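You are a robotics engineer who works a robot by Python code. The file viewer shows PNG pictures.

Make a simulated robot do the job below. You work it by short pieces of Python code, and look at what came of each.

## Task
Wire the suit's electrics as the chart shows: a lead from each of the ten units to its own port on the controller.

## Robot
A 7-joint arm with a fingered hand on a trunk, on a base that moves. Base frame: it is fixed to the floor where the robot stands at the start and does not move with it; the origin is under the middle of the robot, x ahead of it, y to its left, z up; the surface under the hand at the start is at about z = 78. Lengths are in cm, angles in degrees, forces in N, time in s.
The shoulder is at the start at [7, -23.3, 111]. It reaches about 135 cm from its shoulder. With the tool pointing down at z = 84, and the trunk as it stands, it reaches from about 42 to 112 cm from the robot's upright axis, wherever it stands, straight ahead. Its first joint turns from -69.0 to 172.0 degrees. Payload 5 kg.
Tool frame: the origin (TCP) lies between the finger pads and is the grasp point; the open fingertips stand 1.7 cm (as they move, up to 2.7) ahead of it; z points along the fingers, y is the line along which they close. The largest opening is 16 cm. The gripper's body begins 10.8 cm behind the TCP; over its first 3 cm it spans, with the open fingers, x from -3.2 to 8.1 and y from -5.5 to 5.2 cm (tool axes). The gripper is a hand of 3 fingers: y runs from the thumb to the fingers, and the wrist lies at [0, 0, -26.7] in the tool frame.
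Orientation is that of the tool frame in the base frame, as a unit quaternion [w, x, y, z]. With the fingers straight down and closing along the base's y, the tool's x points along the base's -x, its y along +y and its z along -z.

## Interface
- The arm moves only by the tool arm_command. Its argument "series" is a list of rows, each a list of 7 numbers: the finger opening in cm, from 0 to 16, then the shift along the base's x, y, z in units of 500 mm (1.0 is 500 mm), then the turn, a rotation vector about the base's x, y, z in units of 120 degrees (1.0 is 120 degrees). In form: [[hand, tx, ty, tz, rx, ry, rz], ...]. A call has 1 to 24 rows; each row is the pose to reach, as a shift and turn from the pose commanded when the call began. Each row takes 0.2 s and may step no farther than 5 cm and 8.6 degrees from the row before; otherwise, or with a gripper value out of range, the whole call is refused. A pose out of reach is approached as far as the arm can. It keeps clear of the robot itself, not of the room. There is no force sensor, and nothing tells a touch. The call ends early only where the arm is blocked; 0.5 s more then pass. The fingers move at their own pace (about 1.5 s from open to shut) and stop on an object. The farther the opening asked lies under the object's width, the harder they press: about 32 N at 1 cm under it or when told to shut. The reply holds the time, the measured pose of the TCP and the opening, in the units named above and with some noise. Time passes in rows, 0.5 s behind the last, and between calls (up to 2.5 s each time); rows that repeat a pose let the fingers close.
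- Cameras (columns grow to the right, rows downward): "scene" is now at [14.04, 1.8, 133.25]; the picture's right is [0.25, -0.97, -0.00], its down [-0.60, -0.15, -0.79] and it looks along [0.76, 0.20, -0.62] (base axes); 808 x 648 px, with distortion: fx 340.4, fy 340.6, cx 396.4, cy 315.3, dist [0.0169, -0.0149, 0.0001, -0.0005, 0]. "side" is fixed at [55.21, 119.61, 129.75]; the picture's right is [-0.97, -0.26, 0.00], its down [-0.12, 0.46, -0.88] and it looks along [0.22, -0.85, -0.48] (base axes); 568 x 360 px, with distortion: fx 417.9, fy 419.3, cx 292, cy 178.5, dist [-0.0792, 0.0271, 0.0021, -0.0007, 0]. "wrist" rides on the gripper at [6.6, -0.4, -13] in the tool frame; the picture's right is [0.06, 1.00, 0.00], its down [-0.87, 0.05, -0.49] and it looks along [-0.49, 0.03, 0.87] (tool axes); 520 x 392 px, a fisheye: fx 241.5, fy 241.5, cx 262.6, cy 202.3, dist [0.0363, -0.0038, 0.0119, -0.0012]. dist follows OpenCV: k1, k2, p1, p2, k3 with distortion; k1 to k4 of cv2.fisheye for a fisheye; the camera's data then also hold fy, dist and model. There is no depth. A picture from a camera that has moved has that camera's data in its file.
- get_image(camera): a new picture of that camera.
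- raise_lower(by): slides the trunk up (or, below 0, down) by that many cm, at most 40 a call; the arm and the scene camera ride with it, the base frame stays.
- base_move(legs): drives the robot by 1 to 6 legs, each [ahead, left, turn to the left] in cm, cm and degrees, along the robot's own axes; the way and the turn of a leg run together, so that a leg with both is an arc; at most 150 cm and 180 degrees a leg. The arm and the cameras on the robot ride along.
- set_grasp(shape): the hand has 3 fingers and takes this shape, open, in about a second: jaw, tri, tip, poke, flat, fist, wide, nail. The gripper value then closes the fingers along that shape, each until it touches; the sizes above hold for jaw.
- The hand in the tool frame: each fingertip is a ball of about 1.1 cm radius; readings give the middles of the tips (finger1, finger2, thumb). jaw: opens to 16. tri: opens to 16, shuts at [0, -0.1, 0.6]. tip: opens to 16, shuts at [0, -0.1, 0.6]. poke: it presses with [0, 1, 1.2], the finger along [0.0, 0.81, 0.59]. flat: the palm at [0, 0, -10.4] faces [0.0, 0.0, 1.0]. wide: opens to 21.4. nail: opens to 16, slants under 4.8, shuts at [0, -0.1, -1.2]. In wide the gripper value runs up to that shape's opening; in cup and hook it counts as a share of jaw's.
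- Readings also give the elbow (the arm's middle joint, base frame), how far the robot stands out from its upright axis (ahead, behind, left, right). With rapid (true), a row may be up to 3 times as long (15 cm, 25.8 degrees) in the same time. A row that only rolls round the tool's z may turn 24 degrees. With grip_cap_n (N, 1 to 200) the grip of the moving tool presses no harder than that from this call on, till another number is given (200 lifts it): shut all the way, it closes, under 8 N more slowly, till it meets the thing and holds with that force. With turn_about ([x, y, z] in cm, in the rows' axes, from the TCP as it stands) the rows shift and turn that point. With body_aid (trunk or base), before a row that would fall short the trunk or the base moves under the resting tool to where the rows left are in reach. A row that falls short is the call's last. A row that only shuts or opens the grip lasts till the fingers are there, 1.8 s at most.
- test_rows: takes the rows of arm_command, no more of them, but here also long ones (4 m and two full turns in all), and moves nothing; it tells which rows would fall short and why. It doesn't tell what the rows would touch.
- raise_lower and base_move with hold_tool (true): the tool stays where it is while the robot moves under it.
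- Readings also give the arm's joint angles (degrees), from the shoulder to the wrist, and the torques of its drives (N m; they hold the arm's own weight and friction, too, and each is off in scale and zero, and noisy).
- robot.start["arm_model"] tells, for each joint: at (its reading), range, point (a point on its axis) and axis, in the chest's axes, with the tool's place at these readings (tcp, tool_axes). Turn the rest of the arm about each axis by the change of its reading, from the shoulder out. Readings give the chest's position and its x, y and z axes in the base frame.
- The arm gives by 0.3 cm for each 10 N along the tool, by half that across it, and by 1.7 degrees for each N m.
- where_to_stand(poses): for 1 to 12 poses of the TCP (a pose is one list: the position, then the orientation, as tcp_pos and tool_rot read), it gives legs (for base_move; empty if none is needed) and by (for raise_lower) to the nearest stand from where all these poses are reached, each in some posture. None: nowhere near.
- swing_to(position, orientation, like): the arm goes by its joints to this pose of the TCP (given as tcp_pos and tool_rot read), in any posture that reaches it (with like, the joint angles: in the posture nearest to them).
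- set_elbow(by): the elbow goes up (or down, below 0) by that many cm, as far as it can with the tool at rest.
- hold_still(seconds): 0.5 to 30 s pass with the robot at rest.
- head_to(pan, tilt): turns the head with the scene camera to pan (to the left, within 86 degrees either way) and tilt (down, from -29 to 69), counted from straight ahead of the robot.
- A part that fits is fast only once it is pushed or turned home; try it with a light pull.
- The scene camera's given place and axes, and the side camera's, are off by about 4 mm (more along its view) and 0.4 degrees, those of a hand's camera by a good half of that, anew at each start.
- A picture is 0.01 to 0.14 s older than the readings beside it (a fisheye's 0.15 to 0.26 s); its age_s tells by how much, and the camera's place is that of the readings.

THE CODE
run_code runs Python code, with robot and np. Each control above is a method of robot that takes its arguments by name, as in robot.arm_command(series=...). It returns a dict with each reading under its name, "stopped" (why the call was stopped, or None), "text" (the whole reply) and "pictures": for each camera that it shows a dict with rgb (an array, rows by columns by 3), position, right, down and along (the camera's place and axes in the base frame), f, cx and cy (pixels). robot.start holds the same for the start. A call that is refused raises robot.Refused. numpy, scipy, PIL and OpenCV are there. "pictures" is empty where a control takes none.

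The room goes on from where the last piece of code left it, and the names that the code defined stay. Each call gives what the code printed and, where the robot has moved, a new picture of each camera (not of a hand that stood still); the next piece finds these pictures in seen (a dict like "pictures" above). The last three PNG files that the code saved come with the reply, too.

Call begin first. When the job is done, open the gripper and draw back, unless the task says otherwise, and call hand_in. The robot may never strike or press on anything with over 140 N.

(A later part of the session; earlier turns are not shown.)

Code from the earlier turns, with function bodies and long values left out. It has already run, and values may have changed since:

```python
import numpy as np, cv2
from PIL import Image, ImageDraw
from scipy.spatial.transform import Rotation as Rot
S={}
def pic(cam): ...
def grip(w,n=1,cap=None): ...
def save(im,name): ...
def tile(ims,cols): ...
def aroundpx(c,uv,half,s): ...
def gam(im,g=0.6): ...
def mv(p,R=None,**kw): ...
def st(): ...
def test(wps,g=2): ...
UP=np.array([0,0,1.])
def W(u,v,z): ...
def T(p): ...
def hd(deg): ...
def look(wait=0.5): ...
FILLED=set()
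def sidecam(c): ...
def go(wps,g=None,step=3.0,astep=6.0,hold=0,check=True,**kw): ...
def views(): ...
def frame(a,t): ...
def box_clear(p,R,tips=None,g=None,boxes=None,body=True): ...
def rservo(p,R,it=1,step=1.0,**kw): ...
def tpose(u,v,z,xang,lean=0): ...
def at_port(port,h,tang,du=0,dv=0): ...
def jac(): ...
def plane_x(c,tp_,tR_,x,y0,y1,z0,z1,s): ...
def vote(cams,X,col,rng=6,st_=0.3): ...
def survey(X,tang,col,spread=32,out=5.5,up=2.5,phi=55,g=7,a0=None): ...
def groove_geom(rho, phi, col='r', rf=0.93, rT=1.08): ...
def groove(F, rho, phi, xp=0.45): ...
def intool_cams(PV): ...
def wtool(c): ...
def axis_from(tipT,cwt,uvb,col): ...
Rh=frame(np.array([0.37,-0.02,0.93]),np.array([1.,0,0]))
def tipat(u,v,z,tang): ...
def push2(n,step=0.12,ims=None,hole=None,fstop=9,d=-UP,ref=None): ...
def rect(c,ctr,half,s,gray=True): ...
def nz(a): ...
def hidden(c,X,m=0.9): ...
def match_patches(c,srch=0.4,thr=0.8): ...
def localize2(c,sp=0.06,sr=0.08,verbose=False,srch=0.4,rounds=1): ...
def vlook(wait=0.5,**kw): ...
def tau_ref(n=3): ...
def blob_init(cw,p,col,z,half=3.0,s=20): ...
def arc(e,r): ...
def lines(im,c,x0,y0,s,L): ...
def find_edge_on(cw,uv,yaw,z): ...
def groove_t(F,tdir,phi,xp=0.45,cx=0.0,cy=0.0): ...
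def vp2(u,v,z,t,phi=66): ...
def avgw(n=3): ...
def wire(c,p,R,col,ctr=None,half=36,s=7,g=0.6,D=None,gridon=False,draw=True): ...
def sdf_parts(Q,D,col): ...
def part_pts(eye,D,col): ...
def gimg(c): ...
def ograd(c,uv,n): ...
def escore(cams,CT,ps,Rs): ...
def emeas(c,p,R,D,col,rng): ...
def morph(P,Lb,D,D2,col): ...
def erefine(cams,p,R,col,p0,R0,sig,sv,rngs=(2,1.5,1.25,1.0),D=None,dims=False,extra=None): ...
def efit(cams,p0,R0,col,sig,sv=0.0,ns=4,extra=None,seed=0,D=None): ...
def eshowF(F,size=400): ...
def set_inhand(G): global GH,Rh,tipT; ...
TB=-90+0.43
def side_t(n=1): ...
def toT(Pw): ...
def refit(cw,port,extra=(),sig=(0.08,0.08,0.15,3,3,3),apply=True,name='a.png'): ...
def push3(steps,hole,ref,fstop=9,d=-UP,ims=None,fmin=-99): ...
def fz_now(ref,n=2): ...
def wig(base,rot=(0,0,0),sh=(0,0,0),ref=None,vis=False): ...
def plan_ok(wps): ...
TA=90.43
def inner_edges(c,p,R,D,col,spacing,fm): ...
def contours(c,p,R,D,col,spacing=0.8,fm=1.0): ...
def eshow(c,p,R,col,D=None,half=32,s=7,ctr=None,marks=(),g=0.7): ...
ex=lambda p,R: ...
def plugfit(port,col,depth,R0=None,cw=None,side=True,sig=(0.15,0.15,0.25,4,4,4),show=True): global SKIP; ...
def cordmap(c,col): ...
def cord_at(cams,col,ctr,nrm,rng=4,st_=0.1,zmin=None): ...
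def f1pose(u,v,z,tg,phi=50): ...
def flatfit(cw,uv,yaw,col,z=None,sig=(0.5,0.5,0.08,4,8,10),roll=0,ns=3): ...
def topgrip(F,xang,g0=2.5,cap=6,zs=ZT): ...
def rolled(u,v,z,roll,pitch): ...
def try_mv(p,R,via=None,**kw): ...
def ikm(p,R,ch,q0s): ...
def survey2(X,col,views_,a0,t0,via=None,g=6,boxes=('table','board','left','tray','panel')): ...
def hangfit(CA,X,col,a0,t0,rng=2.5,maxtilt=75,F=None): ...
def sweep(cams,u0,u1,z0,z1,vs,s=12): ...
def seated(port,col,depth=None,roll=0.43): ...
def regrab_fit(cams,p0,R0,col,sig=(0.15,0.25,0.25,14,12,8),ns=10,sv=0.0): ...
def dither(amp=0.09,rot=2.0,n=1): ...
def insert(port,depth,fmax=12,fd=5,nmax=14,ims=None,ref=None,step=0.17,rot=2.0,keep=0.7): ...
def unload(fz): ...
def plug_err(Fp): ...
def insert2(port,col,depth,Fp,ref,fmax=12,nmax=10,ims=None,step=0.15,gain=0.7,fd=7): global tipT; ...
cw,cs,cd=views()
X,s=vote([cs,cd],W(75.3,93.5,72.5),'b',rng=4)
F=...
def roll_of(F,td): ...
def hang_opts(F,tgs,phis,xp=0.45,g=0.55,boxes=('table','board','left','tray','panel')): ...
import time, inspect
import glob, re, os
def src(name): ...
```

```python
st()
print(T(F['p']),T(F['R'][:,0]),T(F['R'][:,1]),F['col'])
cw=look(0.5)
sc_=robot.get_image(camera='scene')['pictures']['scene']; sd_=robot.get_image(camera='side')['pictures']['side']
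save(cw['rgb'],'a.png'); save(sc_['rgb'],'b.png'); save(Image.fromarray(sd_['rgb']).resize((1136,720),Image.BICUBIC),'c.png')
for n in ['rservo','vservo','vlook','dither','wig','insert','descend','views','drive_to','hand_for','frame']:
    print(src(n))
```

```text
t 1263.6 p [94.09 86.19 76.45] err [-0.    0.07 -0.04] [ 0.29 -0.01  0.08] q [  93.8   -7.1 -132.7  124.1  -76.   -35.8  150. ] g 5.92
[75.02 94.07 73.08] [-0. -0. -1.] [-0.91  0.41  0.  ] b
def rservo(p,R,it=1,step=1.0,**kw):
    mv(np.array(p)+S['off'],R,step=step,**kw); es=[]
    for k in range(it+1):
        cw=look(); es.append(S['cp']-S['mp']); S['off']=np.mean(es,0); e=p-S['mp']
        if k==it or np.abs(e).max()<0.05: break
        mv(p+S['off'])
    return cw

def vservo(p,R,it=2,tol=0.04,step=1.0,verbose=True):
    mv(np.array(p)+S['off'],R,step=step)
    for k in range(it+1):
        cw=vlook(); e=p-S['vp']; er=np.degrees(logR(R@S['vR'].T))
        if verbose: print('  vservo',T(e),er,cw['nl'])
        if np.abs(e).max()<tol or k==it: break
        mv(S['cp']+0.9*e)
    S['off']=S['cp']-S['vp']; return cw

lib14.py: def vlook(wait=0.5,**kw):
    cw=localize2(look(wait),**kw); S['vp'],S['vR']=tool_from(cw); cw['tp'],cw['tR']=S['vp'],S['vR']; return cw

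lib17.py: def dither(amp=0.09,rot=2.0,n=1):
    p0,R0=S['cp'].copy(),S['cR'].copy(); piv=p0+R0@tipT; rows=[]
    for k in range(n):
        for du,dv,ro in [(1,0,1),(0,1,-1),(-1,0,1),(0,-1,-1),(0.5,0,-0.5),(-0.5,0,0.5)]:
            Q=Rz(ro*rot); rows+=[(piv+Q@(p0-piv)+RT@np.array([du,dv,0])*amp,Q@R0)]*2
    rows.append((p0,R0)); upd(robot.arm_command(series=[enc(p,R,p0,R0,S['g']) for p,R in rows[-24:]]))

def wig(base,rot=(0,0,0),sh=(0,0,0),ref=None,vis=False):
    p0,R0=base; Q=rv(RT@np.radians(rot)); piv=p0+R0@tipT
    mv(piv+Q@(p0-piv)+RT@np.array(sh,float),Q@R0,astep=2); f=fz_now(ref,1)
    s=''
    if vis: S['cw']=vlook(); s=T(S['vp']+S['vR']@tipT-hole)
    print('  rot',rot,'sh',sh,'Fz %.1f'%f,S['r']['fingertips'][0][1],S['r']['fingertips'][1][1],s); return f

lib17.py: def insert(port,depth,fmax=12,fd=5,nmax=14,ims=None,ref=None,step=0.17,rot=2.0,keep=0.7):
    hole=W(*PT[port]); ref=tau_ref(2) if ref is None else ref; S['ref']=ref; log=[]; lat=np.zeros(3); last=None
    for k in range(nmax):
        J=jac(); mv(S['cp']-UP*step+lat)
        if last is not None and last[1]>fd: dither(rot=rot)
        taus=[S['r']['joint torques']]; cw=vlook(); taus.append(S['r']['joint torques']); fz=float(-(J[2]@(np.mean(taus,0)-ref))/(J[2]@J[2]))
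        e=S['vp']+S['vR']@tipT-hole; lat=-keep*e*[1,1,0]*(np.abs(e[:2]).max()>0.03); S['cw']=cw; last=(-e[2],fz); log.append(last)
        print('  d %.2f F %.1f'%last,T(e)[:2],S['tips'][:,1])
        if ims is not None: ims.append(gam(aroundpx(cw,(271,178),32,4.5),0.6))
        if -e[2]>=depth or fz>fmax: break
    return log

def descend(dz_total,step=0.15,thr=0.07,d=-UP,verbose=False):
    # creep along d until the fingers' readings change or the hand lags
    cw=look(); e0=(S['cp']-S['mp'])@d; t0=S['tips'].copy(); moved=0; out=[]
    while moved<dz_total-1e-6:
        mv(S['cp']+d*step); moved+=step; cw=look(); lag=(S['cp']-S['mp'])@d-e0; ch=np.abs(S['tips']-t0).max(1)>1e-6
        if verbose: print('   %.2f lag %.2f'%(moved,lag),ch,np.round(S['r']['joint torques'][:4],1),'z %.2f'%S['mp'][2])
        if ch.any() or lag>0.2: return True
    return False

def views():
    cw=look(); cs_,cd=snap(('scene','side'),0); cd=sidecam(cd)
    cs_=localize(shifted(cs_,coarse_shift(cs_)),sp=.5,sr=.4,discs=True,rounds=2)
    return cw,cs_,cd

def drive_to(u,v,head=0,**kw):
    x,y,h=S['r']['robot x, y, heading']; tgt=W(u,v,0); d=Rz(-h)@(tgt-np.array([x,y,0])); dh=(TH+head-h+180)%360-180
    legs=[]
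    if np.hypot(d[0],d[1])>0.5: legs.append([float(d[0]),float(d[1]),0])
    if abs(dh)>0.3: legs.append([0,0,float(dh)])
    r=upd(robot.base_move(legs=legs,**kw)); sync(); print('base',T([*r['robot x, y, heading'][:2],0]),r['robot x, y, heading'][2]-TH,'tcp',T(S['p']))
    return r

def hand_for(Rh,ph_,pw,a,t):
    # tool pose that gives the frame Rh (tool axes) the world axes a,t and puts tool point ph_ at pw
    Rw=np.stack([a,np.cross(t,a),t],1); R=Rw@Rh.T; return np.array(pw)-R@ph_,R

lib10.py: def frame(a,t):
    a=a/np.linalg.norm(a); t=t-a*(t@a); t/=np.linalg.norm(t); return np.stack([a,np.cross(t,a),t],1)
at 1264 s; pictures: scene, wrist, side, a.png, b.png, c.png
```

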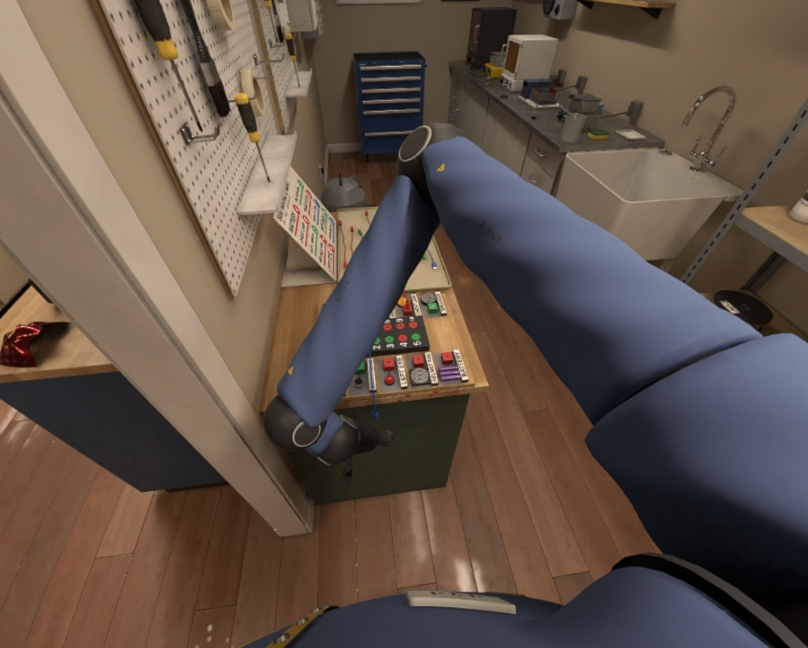

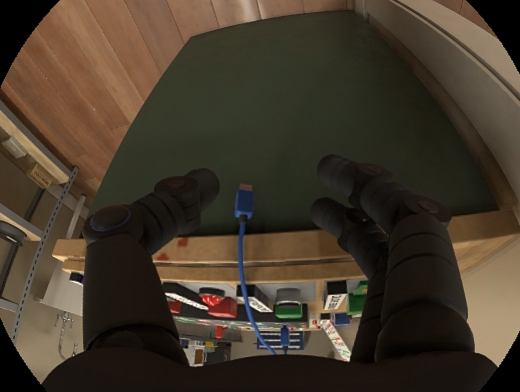

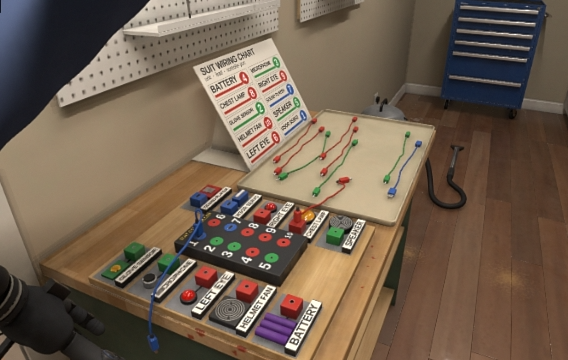

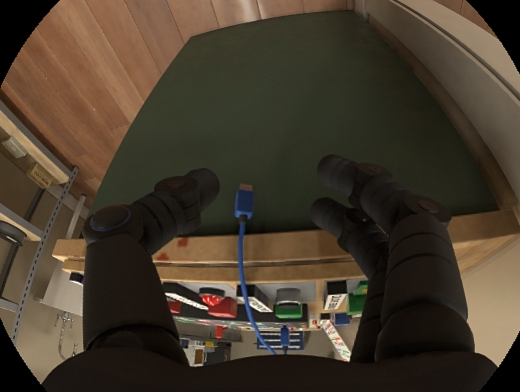

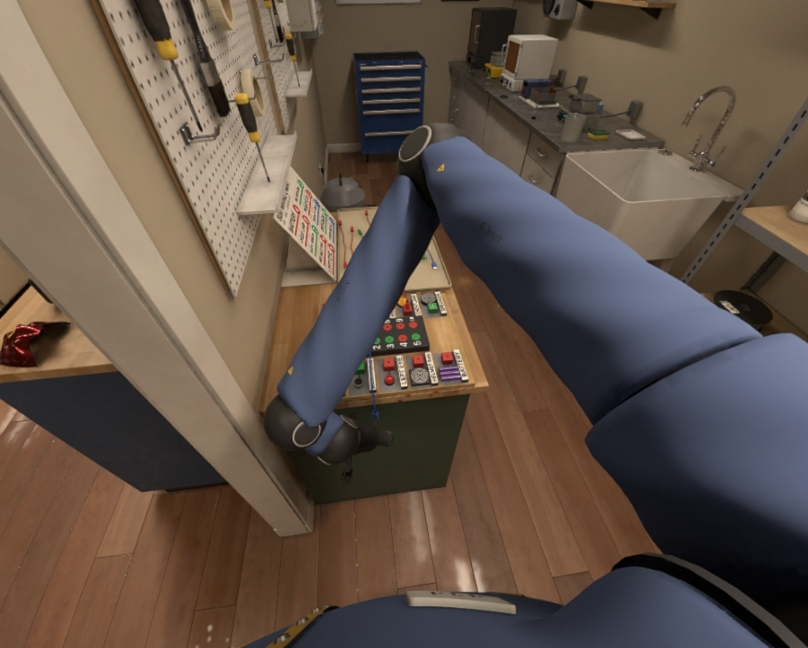

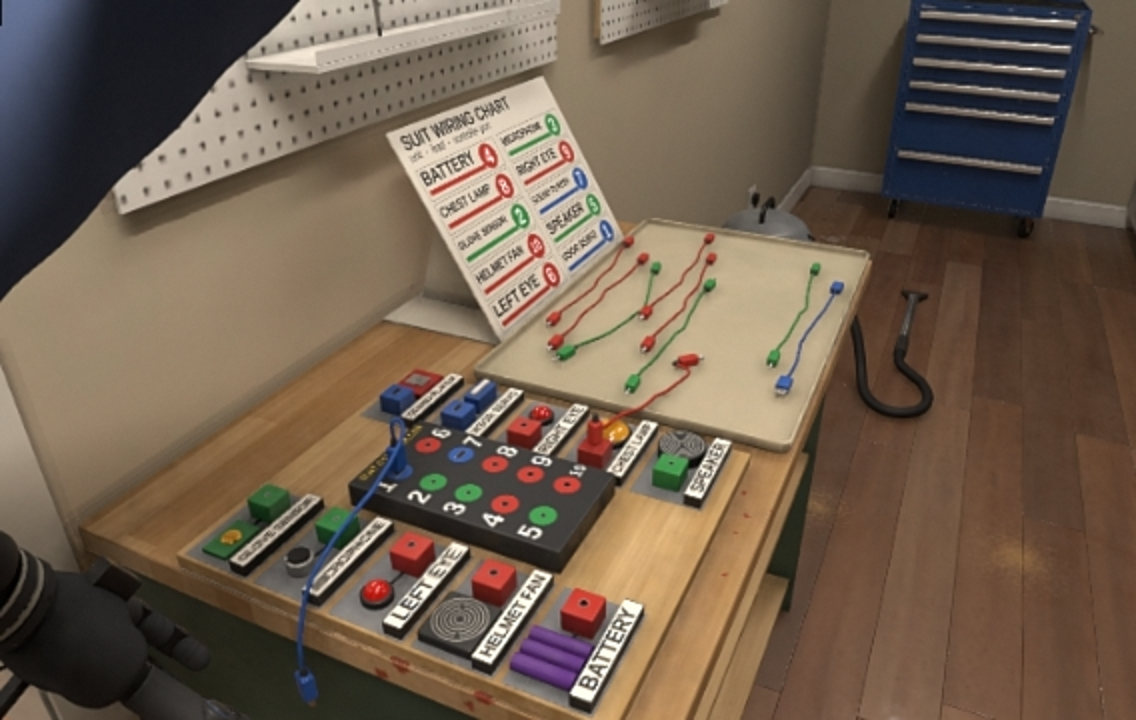

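```python
hang_opts(F,[104,111,118],[45,50,55,62])
for phi in (50,55,60):
    for cx in (0.14,0,-0.15):
        p,R=groove_t(F,hd(111),phi,xp=0.4,cx=cx,cy=0.38)
        print(phi,cx,box_clear(p,R,g=3.2,boxes=('table','board','panel','jamb')),box_clear(p,R,g=1.2,boxes=('table','board','panel','jamb')))
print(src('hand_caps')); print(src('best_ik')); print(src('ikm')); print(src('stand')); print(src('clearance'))
```

```text
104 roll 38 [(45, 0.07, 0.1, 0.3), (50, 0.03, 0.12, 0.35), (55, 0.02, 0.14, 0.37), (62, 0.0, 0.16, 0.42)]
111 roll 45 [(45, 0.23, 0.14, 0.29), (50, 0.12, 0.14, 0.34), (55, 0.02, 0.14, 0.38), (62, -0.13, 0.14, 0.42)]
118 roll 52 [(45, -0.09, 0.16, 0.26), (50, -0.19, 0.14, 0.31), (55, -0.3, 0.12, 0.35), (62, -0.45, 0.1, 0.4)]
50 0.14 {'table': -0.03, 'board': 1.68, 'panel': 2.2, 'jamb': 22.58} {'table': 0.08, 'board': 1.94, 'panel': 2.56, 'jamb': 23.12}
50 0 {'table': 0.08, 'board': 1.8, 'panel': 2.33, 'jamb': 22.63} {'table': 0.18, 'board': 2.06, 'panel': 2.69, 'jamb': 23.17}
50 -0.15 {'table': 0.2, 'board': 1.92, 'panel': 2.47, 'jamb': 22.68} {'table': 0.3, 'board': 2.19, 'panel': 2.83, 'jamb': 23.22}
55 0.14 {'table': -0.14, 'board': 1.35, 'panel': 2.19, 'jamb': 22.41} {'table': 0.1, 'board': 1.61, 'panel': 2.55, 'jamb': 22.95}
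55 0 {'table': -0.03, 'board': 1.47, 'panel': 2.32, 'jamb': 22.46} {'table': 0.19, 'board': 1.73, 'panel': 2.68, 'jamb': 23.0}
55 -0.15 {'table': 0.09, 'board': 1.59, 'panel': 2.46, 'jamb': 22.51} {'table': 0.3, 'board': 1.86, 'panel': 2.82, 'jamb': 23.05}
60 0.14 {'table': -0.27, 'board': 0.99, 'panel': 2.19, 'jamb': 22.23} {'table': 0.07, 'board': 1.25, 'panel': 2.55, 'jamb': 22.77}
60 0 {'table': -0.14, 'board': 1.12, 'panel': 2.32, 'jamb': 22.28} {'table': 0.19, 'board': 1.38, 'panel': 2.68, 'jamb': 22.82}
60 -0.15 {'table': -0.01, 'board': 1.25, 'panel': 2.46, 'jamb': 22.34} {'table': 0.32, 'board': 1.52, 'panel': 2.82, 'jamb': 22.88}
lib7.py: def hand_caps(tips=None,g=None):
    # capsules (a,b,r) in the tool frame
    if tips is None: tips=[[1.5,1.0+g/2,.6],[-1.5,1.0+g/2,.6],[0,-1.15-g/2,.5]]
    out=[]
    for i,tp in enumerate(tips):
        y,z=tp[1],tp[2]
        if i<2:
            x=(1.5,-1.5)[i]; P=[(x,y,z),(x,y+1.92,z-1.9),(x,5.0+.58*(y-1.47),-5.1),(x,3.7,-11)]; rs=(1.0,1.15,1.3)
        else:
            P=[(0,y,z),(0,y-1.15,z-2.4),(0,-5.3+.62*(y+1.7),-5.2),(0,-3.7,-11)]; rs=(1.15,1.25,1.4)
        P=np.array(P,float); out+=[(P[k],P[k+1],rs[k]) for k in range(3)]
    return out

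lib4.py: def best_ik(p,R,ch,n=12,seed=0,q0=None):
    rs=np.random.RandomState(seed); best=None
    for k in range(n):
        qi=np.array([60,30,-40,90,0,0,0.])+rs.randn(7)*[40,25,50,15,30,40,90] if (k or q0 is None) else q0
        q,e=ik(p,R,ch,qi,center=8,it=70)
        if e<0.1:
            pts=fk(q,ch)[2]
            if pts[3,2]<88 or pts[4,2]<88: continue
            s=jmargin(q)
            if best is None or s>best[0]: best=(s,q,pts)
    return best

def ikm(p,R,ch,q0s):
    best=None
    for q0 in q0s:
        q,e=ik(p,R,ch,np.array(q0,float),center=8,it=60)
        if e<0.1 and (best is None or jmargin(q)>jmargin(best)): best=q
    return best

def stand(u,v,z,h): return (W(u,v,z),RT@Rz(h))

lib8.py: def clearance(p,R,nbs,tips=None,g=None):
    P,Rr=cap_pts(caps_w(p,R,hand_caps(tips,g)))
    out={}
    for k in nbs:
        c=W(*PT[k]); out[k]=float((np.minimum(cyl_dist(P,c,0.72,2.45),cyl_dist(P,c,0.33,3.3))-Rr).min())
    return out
at 1264 s; pictures: none, as the robot has not moved
```

```python
FB=F
tg,phi=108,55
pG,RG=groove_t(FB,hd(tg),phi,xp=0.35,cx=0.0,cy=0.37)
pre=pG+hd(tg)*2.6+UP*0.3
go([(pG+hd(tg)*6+UP*1.5,RG)],g=3.4)
cw=rservo(pre,RG,g=3.4)
st()
F2=efit([cw]+FB['cams'],FB['p'],FB['R'],'b',(0.2,0.2,0.2,8,4,4),sv=[0]+[0.1]*len(FB['cams']),ns=2)
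print(T(F2['p']),T(F2['R'][:,0]),T(F2['R'][:,1]),F2['n'],F2['rms'],F2['dv'])
save(tile(eshowF(F2,300),4),'a.png')
```

```text
t 1269.1 p [88.85 83.28 74.17] err [0.2  0.14 0.08] [ 0.25 -0.   -0.21] q [  83.6   22.3 -129.5  127.9  -47.6  -63.6   73.5] g 3.53
[75.01 94.22 73.13] [ 0.   -0.02 -1.  ] [-0.9   0.44 -0.01] [201, 158, 172, 157] 0.22597564987557184 [[ 0.    0.   -0.  ]
 [-0.23 -0.01  0.06]
 [ 0.04  0.03  0.05]
 [ 0.14 -0.05  0.02]]
at 1269 s; pictures: scene, wrist, side, a.png
```

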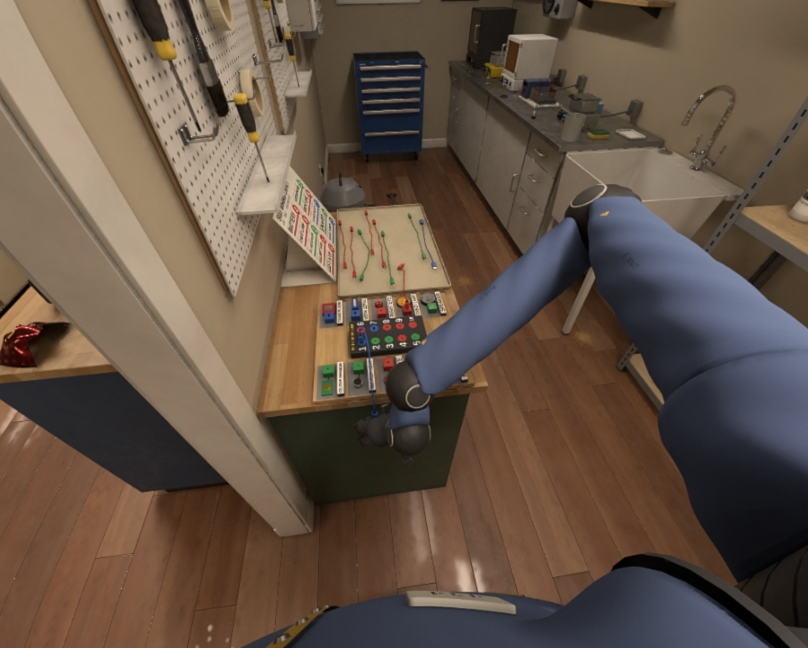

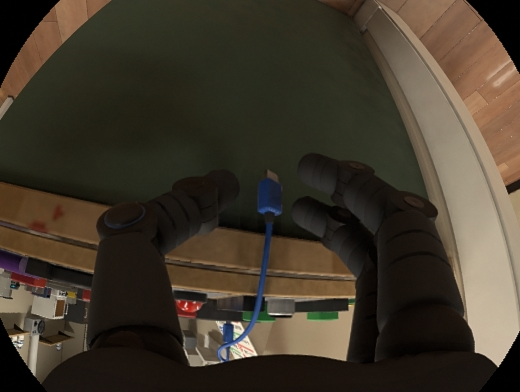

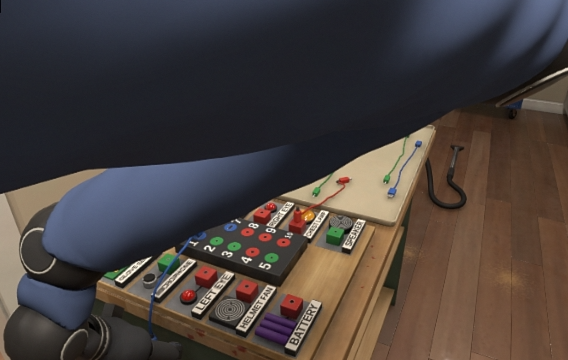

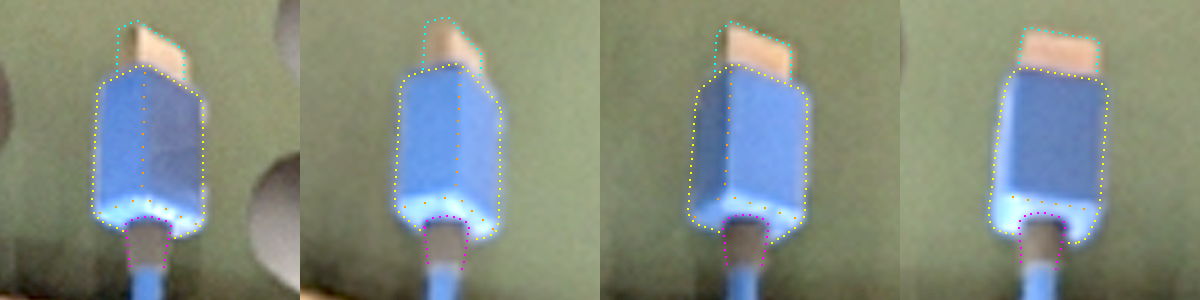

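```python
FB2=dict(F2); FB2['R']=frame(-UP,F2['R'][:,2])
pG,RG=groove_t(FB2,hd(tg),phi,xp=0.35,cx=0.0,cy=0.37)
grip(3.0)
cw=rservo(pG+hd(tg)*0.8,RG)
cw=rservo(pG,RG,step=0.5)
st()
ct=wtool(cw); p0=S['mR'].T@(F2['p']-S['mp']); R0=S['mR'].T@F2['R']
print(p0, RG.T@(F2['p']-pG))
G=regrab_fit([ct],p0,R0,'b',sig=(0.15,0.15,0.15,5,4,4),ns=3)
save(tile([eshow(ct,G['p'],G['R'],'b',half=60,s=6)],1),'a.png')
```

```text
t 1274.3 p [89.23 80.9  73.84] err [ 0.16  0.21 -0.04] [ 0.26  0.01 -0.16] q [  81.    24.6 -125.6  124.9  -46.   -62.    66.9] g 3.15
[0.14 0.19 0.79] [0.2  0.37 0.84]
 in hand [0.14 0.2  0.77] a [ 0.55 -0.01  0.84] w [ 0.64 -0.64 -0.42] [232] rms 0.22 [(np.float64(158.5), 0.0, 0.0), (np.float64(158.5), 0.0, 0.0), (np.float64(158.4), 0.0, 0.1)]
at 1274 s; pictures: scene, wrist, side, a.png
```

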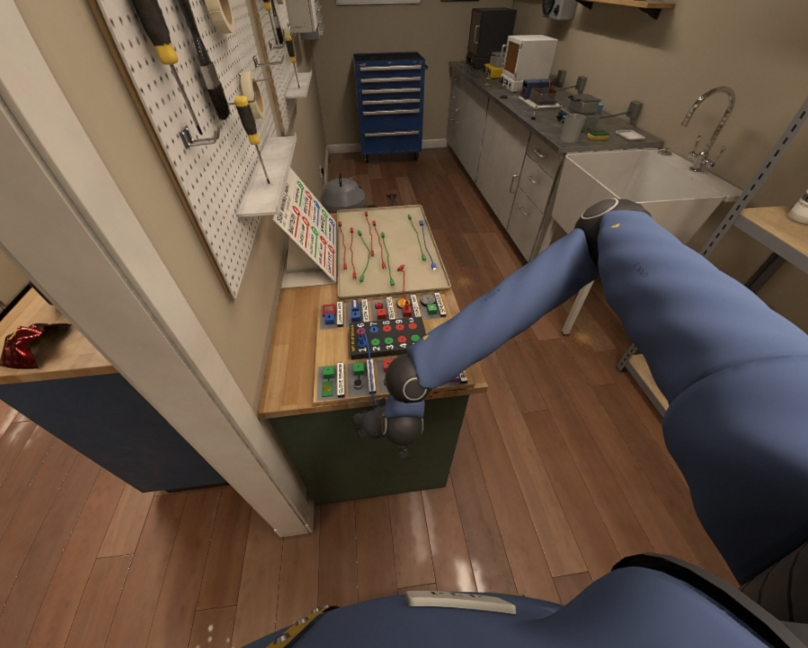

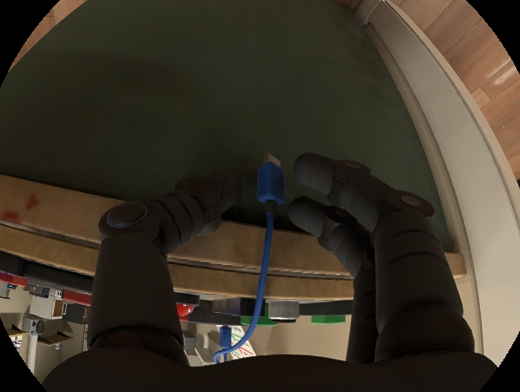

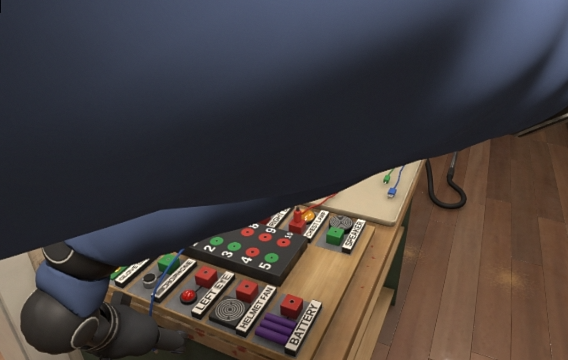

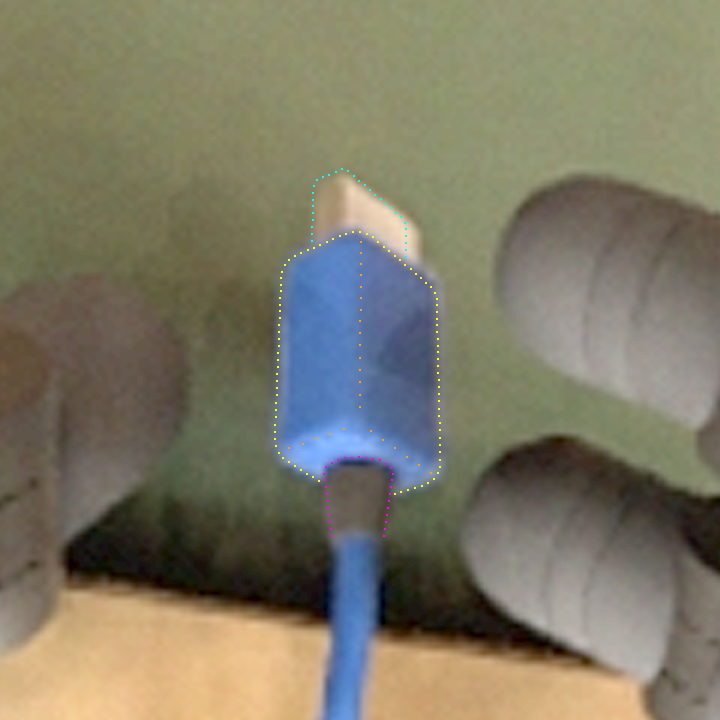

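```python
mv(S['cp']+S['cR']@np.array([0,-0.1,0]))
ims=[]
for w in (2.0,1.5,1.0,0.5,0.0):
    grip(w,1,cap=5); cw=look(); print(w,S['tips'][:,1],S['r']['grip_width']); ims.append(gam(aroundpx(cw,(271,185),45,3.3),0.55))
grip(0,3); cw=look(); print(S['tips'][:,1])
ct=wtool(cw)
G=regrab_fit([ct],G['p'],G['R'],'b',sig=(0.15,0.2,0.2,12,8,8),ns=6)
ims.append(eshow(ct,G['p'],G['R'],'b',half=45,s=3.3))
save(tile(ims,3),'a.png')
```

```text
2.0 [ 2.02  1.98 -2.18] 1.9
1.5 [ 1.83  1.84 -1.93] 1.49
1.0 [ 1.32  1.65 -1.77] 1.04
0.5 [ 1.11  1.66 -1.56] 0.94
0.0 [ 1.11  1.66 -1.56] 0.94
[ 1.11  1.66 -1.56]
 in hand [0.12 0.3  0.76] a [0.46 0.05 0.89] w [ 0.66 -0.69 -0.3 ] [115] rms 0.23 [(np.float64(88.2), 0.0, 0.0), (np.float64(88.1), 0.0, 0.0), (np.float64(87.9), 0.0, 0.2), (np.float64(87.7), 0.0, 0.2), (np.float64(87.6), 0.0, 0.1)]
at 1283 s; pictures: scene, wrist, side, a.png
```

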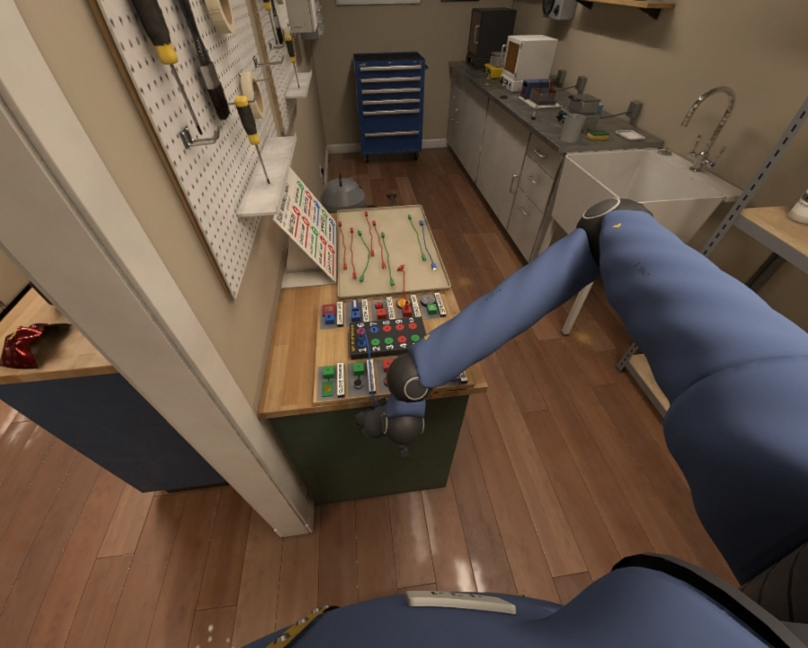

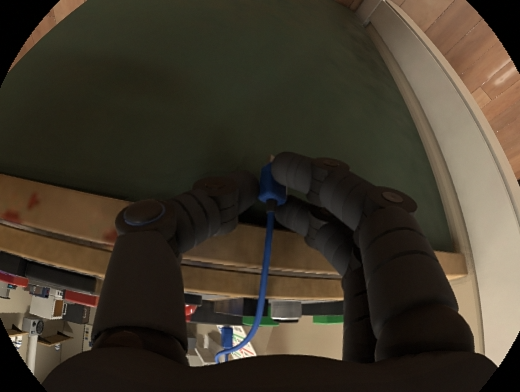

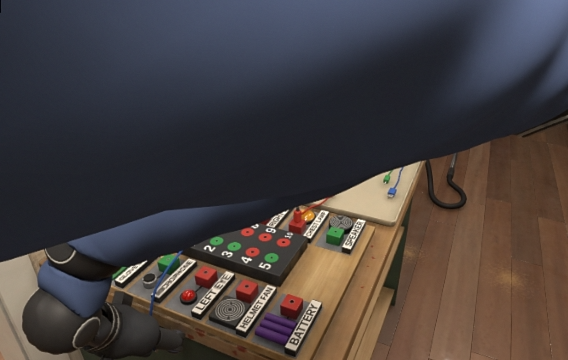

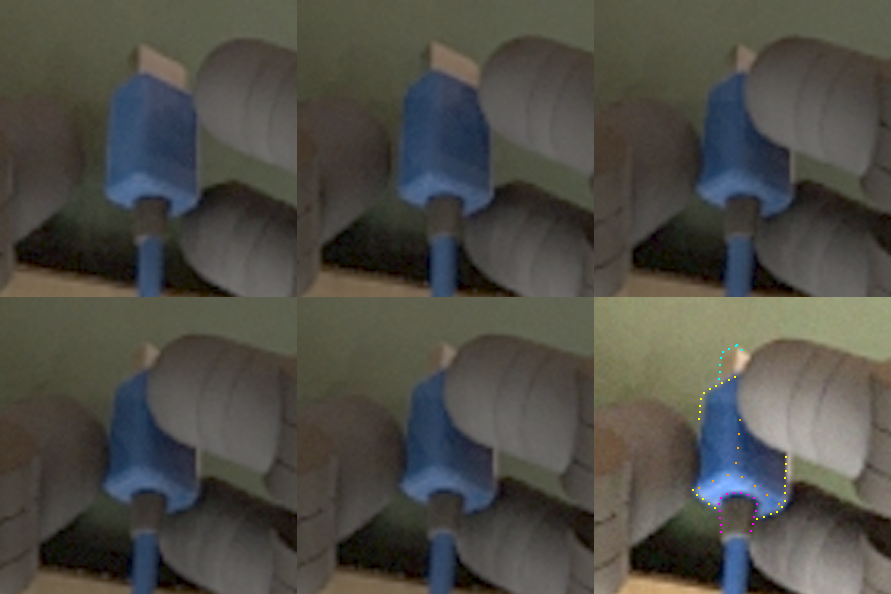

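```python
grip(0,3,cap=10); cw=look(); print(S['tips'][:,1])
p0=S['cp'].copy()
go([(p0+hd(90)*1.5+UP*2,None),(p0+hd(90)*2+UP*7,None),(p0+hd(90)*0.5+UP*14,None)],step=1.5)
cw=look(); print(S['tips'][:,1])
ct=wtool(cw)
G=regrab_fit([ct],G['p'],G['R'],'b',sig=(0.15,0.2,0.2,12,8,8),ns=6); set_inhand(G)
save(eshow(ct,G['p'],G['R'],'b',half=45,s=7),'a.png'); st()
print(T(S['cR']@Rh[:,2]))
```

```text
[ 0.89  1.62 -1.63]
[ 0.89  1.62 -1.47]
 in hand [0.14 0.42 0.83] a [0.44 0.06 0.9 ] w [ 0.55 -0.81 -0.21] [113] rms 0.22 [(np.float64(85.0), 0.0, 0.0), (np.float64(84.9), 0.0, 0.1), (np.float64(84.7), 0.01, 0.2), (np.float64(84.6), 0.01, 0.1), (np.float64(84.5), 0.01, 0.2)]
 tipT [1.11 0.56 2.82] axis [0.44 0.06 0.9 ] t [ 0.55 -0.81 -0.21]
t 1287.8 p [89.14 81.33 87.89] err [0.08 0.16 0.01] [ 0.26  0.01 -0.16] q [  92.6   21.6 -119.5  135.5  -69.7  -53.    93.4] g 0.65
[-0.95  0.29 -0.14]
at 1288 s; pictures: scene, wrist, side, a.png
```

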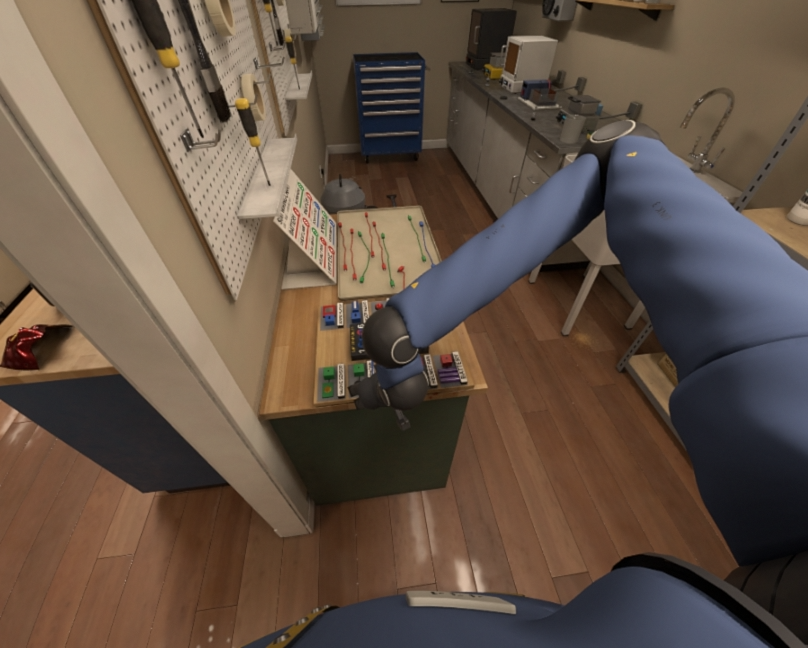

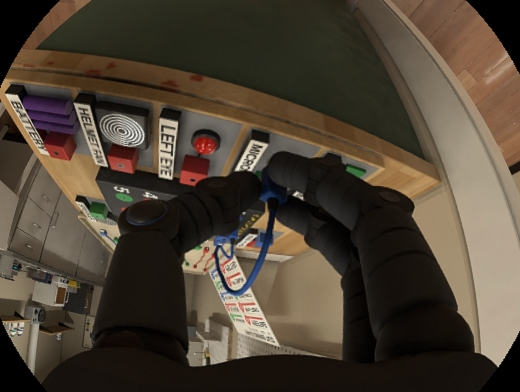

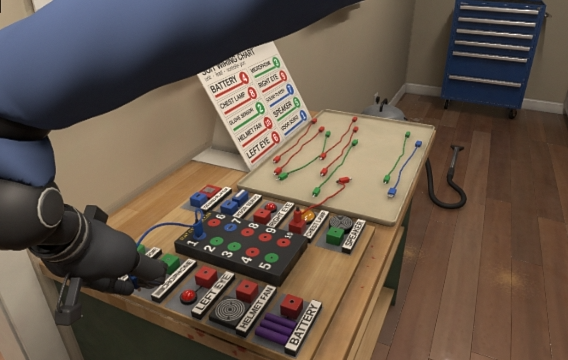

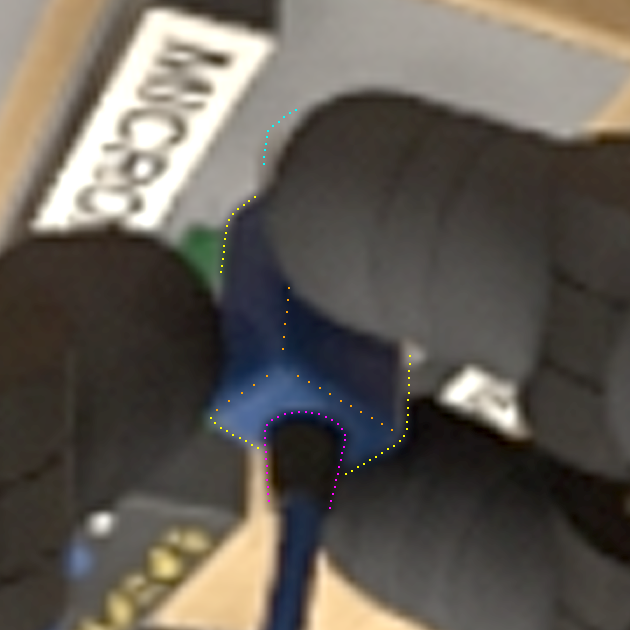

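```python
def tipR(u,v,z,tang): return tipat(u,v,z,tang)
for tang in (TB,TA):
    p,R=at_port('sound',0.5,tang); print(tang,T(R[:,2]),T(p-R[:,2]*26.7),box_clear(p,R,tips=S['tips'],boxes=('right','ctl','board','shelf','wall','chart')))
wps=[tipat(80,90,90,180),tipat(85,82,91,215),tipat(87,72,90,245),tipat(86,64.1,87,270.43),at_port('sound',-1,TB)]
print(test(wps,0))
print(robot.where_to_stand(poses=[list(map(float,p))+list(map(float,np.roll(Rot.from_matrix(R).as_quat(),1))) for p,R in wps[-2:]]))
```

```text
-89.57 [ 0.39  0.21 -0.9 ] [ 75.72  57.86 109.65] {'right': 1.51, 'ctl': 4.6, 'board': 4.06, 'shelf': 11.05, 'wall': 14.56, 'chart': 12.39}
90.43 [-0.39 -0.21 -0.9 ] [ 96.23  70.1  109.65] {'right': 1.51, 'ctl': 5.01, 'board': 4.06, 'shelf': -0.45, 'wall': 1.97, 'chart': 16.28}
every row is in reach
fingertips at the last pose, as now bent (base frame): [[94.0, 48.8, 83.0], [96.1, 50.7, 84.1], [96.3, 47.3, 83.8]]
{'stopped': None, 'text': 'legs: [[7.5, 7.5, 0.0]]\nby: 0.0', 'legs': [[7.5, 7.5, 0.0]], 'by': 0.0, 'pictures': {}}
at 1288 s; pictures: scene, wrist, side
```

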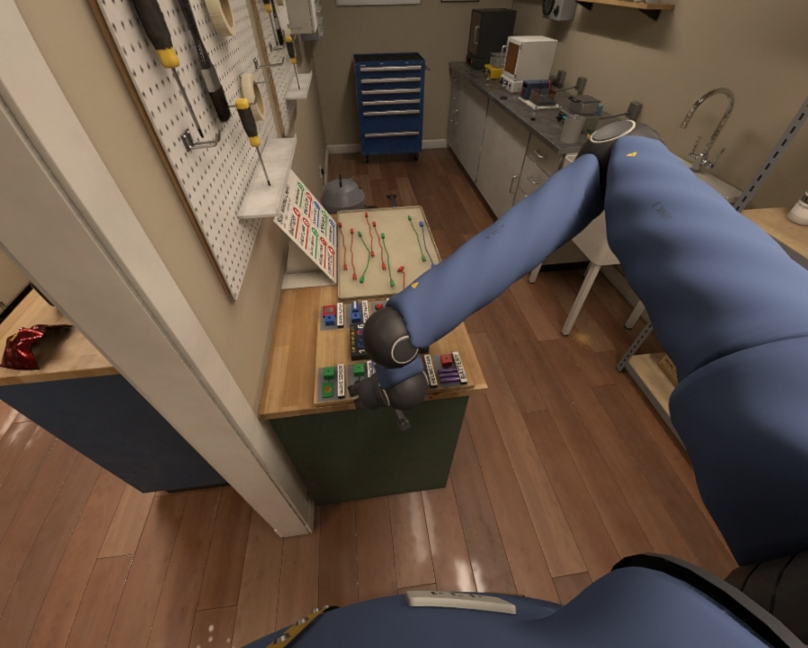

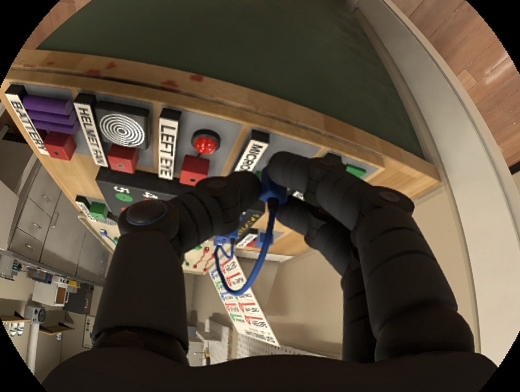

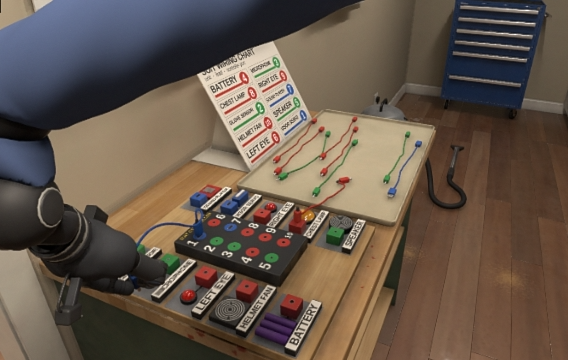

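```python
go([tipat(80,90,90,180),tipat(85,82,91,215),tipat(87,72,90,245),at_port('sound',3.0,TB)],step=2.0,astep=5)
cw=vlook(); print(S['tips'][:,1],cw['nl']); st()
G=refit(cw,'sound',sig=(0.12,0.12,0.15,6,5,5))
```

```text
[ 0.89  1.62 -1.41] 34
t 1294.7 p [95.43 48.7  88.33] err [0.12 0.23 0.16] [-0.07  0.22 -0.05] q [  95.4    8.4 -123.    64.8  -45.7   39.2  -59.3] g 0.73
 fit [-0.01  0.44  1.06] [0.37 0.02 0.93] [95, 21] rms 0.23 [0.03 0.01 0.06 1.81 0.64 0.51] [(np.float64(90.3), 0.0, 0.0), (np.float64(89.6), 0.01, 0.1)] dv [-0.01 -0.    0.  ]
 tipT [0.82 0.48 3.12] axis [0.37 0.02 0.93] t [ 0.66 -0.7  -0.25]
at 1295 s; pictures: scene, wrist, side, a.png
```

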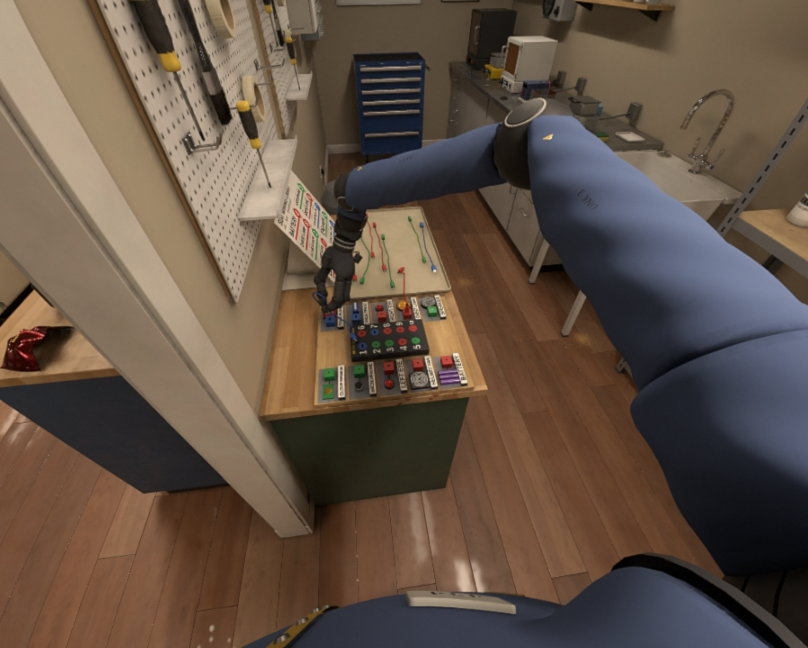

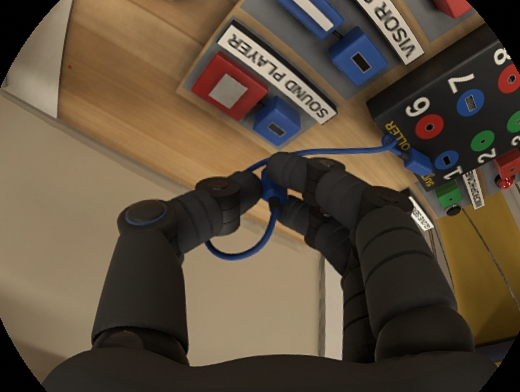

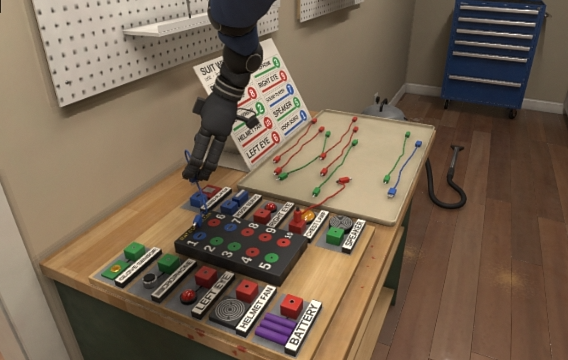

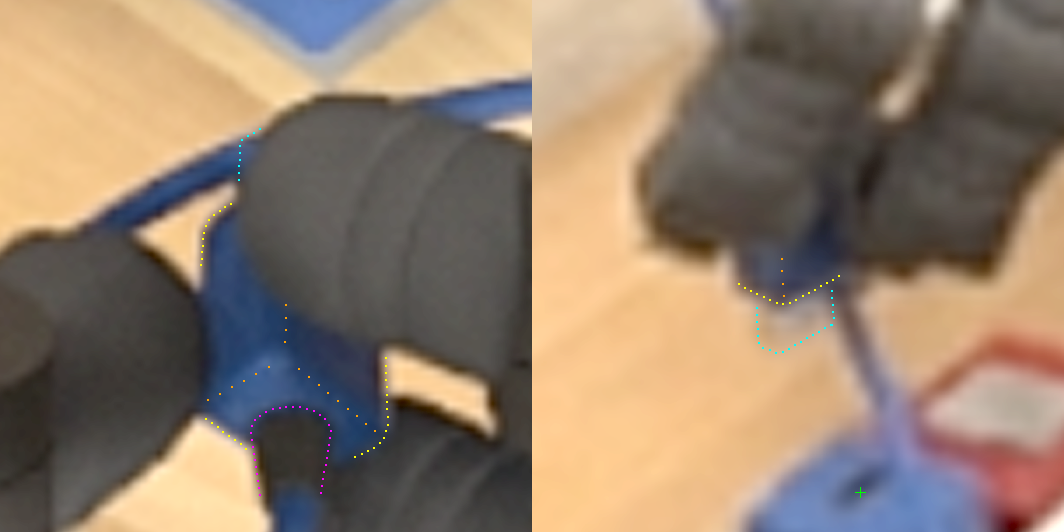

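```python
FILLED=[k for k in FILLED if k!='p7'] if isinstance(FILLED,list) else set(FILLED)-{'p7'}
wps=[tipat(84,70,92,TB),tipat(80,78,100,TB-10),tipat(77,84,108,TB-20)]
go(wps,step=2.0,astep=5)
cw=look(1.0); print(S['tips'][:,1]); st()
cd=sidecam(pic('side')); save(Image.fromarray(cd['rgb'][:300,60:360]).resize((900,900),Image.BICUBIC),'a.png')
```

```text
[ 0.89  1.62 -1.41]
t 1300.1 p [ 89.67  69.81 111.04] err [ 0.13  0.19 -0.17] [ 0.12 -0.31  0.08] q [ 114.5   30.3 -113.   108.7  -53.7   28.6  -31.4] g 0.73
at 1300 s; pictures: scene, wrist, side, a.png
```

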